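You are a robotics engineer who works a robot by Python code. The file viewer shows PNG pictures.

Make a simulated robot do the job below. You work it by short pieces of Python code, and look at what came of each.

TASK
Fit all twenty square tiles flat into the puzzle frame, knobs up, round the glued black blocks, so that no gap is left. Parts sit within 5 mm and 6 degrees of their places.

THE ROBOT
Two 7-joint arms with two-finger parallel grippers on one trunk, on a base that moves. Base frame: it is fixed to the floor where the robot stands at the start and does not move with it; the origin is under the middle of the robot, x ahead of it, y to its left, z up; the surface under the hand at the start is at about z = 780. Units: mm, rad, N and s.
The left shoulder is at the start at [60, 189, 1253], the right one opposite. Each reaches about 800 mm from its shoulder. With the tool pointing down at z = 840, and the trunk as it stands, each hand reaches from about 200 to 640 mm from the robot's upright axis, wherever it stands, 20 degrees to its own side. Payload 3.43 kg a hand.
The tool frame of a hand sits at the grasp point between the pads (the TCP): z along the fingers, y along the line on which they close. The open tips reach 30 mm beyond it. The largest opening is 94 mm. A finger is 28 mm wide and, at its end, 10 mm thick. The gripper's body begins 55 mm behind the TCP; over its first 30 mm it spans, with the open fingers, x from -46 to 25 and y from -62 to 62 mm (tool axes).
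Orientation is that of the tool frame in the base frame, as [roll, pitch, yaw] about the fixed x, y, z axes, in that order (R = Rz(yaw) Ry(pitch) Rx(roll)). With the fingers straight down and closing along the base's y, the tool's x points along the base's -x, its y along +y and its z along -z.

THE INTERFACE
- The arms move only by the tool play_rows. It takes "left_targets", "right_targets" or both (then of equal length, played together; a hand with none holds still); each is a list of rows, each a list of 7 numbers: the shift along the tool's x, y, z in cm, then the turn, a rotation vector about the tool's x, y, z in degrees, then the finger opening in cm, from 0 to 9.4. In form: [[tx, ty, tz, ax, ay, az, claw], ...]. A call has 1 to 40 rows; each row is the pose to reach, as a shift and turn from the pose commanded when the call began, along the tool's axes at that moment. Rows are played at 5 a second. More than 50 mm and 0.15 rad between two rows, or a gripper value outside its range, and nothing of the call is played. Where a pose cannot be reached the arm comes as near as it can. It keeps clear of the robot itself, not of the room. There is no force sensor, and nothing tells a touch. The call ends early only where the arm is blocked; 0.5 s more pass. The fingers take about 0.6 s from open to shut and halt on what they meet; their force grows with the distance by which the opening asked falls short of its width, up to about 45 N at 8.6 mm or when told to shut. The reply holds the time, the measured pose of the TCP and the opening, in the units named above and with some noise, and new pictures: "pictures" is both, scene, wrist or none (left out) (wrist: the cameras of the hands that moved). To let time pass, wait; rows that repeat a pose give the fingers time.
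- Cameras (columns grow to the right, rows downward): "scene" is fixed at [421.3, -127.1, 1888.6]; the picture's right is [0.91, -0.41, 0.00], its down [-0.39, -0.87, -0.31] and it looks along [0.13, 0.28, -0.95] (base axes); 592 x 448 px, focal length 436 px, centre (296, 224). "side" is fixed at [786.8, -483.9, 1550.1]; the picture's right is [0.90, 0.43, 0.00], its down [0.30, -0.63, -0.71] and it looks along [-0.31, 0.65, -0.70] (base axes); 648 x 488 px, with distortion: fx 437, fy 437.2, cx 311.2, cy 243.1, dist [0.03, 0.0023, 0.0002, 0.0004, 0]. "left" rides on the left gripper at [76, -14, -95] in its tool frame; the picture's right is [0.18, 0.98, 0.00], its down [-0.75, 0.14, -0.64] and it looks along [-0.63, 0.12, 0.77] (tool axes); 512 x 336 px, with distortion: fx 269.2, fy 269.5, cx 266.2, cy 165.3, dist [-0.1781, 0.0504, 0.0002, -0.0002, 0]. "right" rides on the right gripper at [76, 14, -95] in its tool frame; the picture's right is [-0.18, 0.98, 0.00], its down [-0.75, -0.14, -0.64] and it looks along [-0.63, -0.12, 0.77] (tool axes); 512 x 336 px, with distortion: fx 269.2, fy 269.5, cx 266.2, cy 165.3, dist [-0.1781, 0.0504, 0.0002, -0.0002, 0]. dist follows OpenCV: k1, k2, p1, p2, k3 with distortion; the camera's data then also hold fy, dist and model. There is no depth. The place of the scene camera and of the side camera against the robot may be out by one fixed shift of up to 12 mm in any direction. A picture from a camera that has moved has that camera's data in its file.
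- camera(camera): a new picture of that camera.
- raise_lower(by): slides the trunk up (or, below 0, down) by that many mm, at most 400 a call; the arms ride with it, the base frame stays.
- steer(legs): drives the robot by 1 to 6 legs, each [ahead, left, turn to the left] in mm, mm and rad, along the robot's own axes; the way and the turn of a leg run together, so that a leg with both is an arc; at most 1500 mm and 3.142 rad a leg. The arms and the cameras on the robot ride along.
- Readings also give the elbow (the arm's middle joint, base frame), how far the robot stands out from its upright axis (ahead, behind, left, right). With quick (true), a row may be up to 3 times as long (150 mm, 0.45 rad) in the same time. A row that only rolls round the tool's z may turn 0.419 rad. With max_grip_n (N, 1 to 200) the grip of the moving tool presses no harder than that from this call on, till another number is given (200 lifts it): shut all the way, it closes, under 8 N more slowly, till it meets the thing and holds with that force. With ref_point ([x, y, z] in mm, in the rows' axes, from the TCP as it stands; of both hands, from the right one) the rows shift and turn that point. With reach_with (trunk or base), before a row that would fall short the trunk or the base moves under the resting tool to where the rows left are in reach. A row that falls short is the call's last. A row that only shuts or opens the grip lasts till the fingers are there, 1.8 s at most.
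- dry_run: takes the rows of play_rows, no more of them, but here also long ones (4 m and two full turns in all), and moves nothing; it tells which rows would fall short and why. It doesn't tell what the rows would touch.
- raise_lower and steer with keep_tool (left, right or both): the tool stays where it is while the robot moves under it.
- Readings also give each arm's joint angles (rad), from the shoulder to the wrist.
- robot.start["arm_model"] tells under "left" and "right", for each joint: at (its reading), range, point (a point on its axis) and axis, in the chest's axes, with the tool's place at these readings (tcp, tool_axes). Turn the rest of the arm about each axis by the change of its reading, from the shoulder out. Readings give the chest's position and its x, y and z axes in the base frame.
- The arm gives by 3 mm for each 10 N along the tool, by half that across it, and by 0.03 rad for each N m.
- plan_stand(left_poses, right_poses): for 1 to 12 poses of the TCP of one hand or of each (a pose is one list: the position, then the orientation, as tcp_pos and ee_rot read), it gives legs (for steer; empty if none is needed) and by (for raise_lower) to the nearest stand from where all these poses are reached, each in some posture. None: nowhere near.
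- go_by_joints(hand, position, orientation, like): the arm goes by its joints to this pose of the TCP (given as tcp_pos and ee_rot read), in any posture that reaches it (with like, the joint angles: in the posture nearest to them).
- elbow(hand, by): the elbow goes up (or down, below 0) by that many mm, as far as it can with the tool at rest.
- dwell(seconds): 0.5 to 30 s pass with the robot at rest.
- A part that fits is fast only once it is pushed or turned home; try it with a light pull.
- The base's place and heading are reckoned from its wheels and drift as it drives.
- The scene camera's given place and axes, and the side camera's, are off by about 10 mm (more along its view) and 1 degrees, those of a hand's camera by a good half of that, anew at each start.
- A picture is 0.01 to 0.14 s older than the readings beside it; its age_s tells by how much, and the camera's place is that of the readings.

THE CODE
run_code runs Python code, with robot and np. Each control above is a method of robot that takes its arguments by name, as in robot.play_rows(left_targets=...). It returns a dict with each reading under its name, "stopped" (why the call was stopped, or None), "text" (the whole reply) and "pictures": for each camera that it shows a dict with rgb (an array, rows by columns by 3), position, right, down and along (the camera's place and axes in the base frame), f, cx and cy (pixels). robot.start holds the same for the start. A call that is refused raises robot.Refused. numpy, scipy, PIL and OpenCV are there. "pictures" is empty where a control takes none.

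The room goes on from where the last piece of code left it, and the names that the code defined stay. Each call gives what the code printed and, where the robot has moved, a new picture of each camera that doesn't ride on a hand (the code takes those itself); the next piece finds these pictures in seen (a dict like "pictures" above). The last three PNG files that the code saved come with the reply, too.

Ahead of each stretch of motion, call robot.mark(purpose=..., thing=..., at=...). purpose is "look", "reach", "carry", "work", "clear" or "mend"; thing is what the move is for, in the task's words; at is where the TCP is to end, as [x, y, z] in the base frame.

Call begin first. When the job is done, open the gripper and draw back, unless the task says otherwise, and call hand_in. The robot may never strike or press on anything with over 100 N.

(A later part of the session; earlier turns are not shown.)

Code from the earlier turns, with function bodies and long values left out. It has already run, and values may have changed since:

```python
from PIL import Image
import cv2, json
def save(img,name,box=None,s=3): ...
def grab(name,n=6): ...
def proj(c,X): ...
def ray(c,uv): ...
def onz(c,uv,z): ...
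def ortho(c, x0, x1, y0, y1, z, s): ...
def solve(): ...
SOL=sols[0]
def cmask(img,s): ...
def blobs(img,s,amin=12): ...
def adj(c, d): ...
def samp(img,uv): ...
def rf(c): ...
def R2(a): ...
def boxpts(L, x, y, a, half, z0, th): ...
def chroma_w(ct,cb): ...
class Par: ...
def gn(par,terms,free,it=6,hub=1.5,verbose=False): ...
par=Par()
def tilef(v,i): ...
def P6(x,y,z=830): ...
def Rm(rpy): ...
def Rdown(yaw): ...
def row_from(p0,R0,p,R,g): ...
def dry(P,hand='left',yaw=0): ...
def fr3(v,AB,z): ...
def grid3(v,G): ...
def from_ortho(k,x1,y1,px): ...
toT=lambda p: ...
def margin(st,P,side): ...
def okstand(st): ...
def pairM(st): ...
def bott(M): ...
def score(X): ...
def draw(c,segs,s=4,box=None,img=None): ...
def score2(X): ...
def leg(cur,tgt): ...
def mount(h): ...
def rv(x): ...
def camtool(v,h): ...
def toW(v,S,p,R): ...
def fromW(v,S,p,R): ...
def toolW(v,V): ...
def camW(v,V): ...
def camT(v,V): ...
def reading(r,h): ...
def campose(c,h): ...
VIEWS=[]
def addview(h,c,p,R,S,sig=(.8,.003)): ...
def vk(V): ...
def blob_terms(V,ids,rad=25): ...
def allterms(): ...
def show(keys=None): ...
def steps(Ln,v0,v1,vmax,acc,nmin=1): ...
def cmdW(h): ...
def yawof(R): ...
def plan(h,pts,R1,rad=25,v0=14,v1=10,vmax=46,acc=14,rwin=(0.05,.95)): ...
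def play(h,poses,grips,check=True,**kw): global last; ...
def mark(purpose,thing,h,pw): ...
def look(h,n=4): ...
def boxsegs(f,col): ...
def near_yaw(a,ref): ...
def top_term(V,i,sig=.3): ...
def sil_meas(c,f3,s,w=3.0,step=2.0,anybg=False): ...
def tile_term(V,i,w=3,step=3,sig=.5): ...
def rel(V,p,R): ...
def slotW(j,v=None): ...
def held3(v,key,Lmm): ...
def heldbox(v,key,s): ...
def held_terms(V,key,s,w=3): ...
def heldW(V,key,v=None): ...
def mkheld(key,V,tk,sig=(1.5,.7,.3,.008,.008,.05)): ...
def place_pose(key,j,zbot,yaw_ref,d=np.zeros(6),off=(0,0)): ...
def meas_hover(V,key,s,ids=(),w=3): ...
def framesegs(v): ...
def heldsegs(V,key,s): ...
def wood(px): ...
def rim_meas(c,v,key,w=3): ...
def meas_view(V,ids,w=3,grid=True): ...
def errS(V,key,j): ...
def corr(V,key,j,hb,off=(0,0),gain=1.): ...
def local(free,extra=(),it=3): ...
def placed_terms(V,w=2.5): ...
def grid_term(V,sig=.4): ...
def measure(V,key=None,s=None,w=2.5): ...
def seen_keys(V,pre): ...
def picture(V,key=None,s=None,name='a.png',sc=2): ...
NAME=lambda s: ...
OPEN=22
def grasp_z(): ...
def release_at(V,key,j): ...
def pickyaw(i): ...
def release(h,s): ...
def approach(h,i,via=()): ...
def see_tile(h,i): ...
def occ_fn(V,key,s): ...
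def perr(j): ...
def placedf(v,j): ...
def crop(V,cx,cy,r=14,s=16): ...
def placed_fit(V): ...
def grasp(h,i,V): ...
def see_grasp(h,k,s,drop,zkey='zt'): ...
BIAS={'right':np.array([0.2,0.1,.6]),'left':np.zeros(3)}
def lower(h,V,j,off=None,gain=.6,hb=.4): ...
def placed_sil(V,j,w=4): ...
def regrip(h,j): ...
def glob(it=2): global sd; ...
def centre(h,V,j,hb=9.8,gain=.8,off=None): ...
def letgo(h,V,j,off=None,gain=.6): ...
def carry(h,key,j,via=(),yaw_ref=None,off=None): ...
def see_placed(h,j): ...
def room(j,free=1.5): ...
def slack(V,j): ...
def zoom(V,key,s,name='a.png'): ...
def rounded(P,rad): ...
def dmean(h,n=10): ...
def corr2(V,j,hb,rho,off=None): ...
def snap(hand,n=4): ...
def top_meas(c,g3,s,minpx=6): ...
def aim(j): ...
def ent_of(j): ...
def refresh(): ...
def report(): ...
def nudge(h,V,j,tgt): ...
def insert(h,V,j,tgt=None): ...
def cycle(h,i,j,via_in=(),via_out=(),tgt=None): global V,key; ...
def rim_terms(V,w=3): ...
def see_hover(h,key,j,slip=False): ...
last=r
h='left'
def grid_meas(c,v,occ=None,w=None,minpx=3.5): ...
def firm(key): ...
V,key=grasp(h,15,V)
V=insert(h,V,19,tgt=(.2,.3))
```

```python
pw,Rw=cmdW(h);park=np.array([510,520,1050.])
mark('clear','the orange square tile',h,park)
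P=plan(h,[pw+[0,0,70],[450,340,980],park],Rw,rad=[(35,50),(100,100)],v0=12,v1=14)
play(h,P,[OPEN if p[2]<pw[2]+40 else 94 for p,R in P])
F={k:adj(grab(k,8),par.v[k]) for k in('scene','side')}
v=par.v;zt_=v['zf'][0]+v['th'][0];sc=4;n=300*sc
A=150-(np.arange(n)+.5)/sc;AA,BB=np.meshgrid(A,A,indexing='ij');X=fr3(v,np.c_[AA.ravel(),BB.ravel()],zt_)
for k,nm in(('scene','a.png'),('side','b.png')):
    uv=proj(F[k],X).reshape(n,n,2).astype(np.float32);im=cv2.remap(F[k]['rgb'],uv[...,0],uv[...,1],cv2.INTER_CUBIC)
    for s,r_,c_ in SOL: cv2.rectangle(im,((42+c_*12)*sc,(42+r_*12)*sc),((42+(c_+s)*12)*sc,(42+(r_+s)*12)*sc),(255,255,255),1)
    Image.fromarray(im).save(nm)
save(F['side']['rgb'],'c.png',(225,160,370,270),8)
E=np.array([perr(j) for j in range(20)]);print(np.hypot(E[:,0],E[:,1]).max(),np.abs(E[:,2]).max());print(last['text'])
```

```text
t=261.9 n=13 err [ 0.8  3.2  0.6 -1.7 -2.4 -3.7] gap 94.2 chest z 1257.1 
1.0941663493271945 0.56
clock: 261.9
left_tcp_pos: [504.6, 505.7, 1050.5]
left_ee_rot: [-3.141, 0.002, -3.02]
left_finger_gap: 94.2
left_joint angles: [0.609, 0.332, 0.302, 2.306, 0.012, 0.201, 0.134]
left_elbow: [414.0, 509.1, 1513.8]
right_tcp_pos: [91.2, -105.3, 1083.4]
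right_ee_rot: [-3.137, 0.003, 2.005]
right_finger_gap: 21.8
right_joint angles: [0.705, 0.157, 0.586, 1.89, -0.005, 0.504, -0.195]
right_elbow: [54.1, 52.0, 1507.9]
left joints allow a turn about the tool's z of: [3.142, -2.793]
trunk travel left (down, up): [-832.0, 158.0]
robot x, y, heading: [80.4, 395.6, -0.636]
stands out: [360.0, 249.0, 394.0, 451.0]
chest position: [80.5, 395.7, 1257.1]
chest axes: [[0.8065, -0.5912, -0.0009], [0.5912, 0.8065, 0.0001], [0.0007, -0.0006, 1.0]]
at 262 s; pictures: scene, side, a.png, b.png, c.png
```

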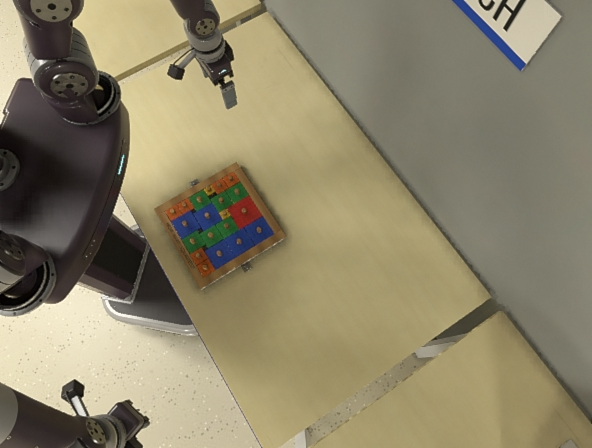

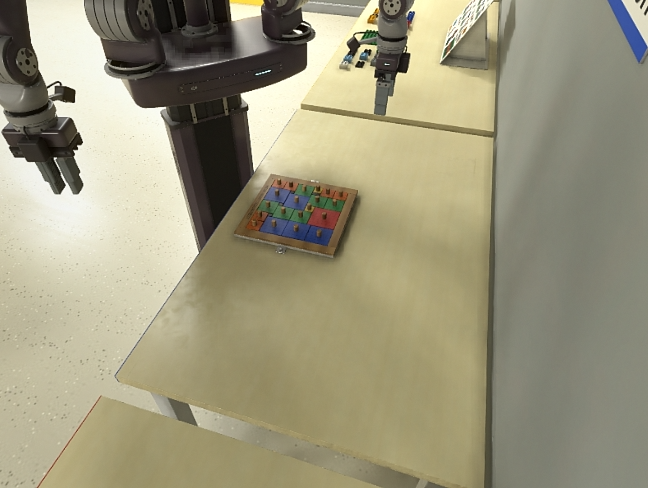

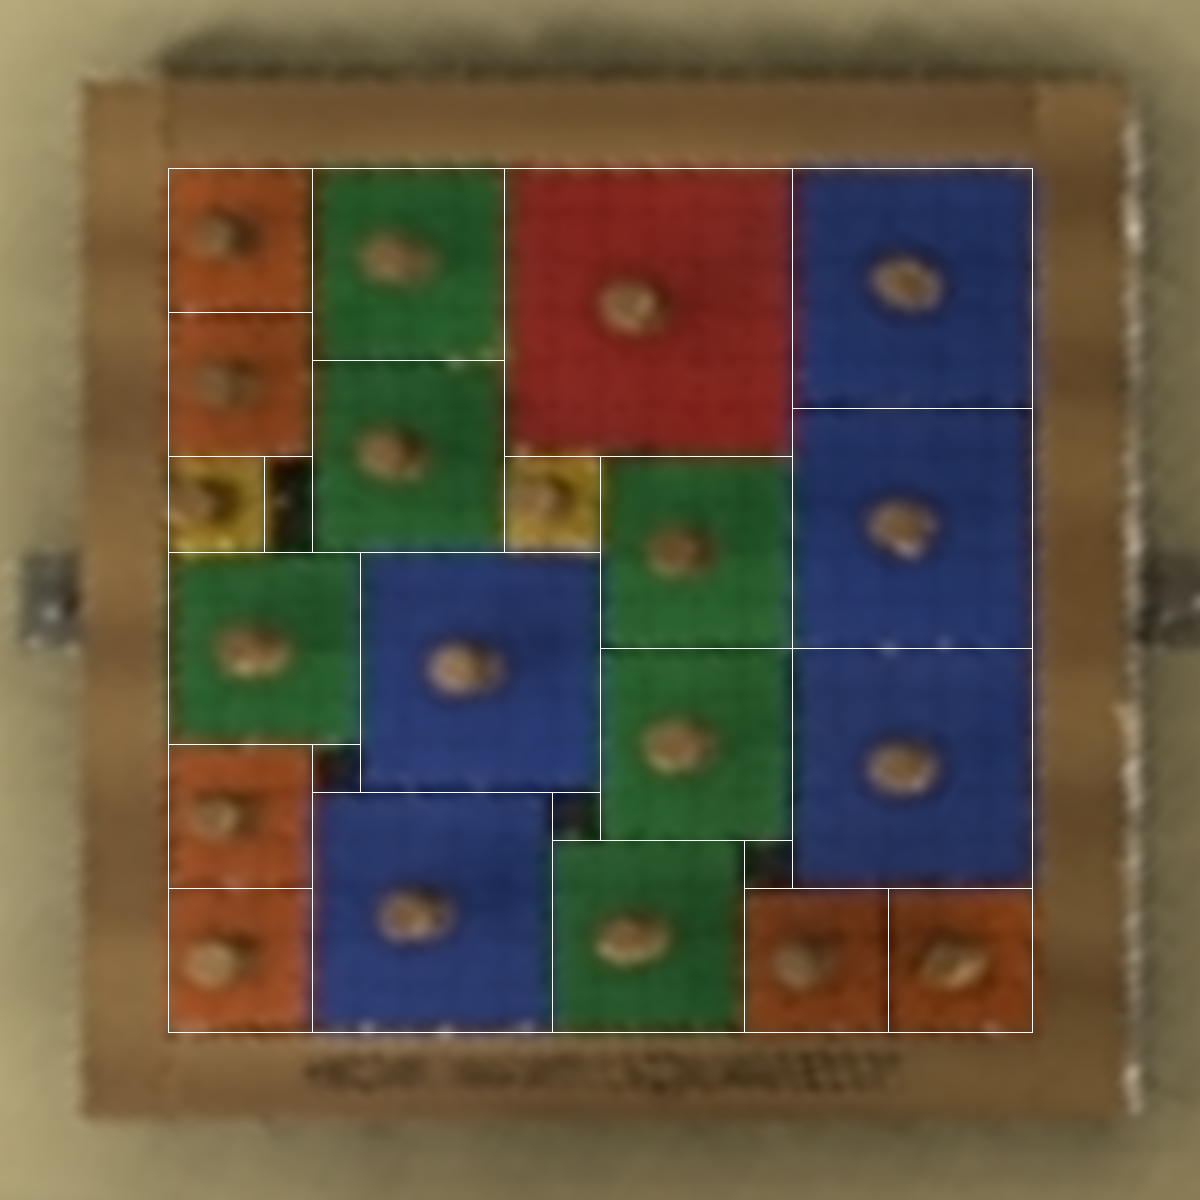

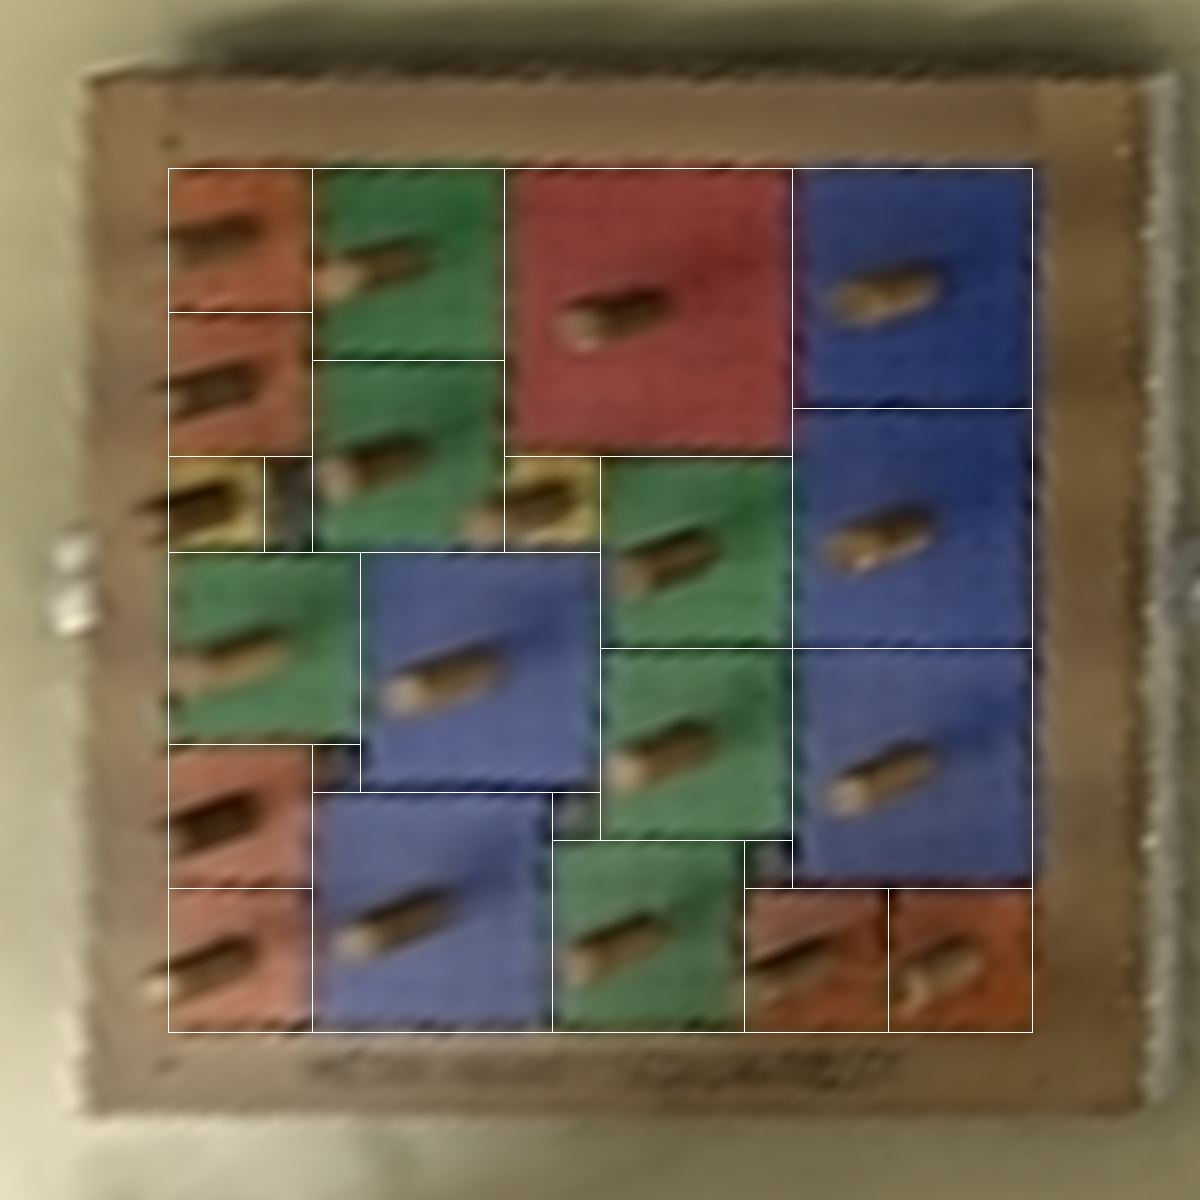

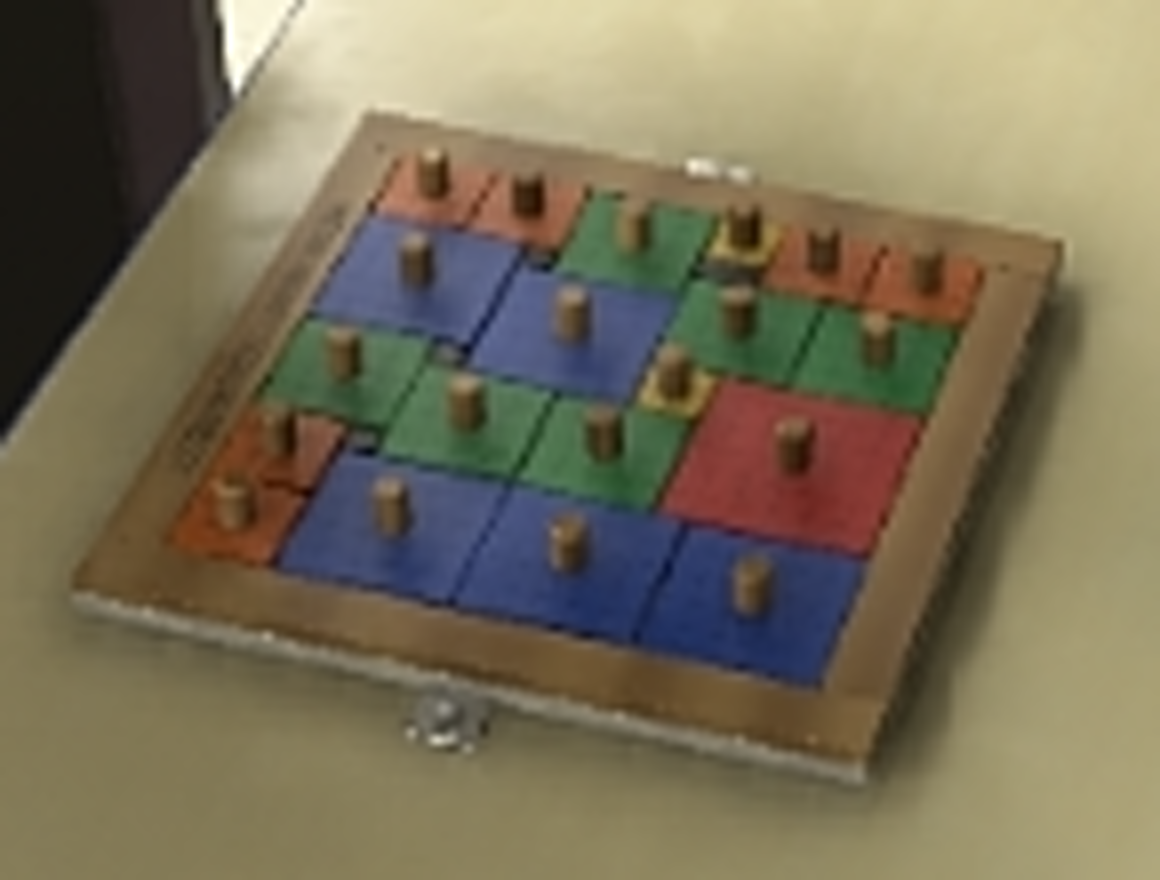

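Request:
hand_in()

```text
Handed in.
```

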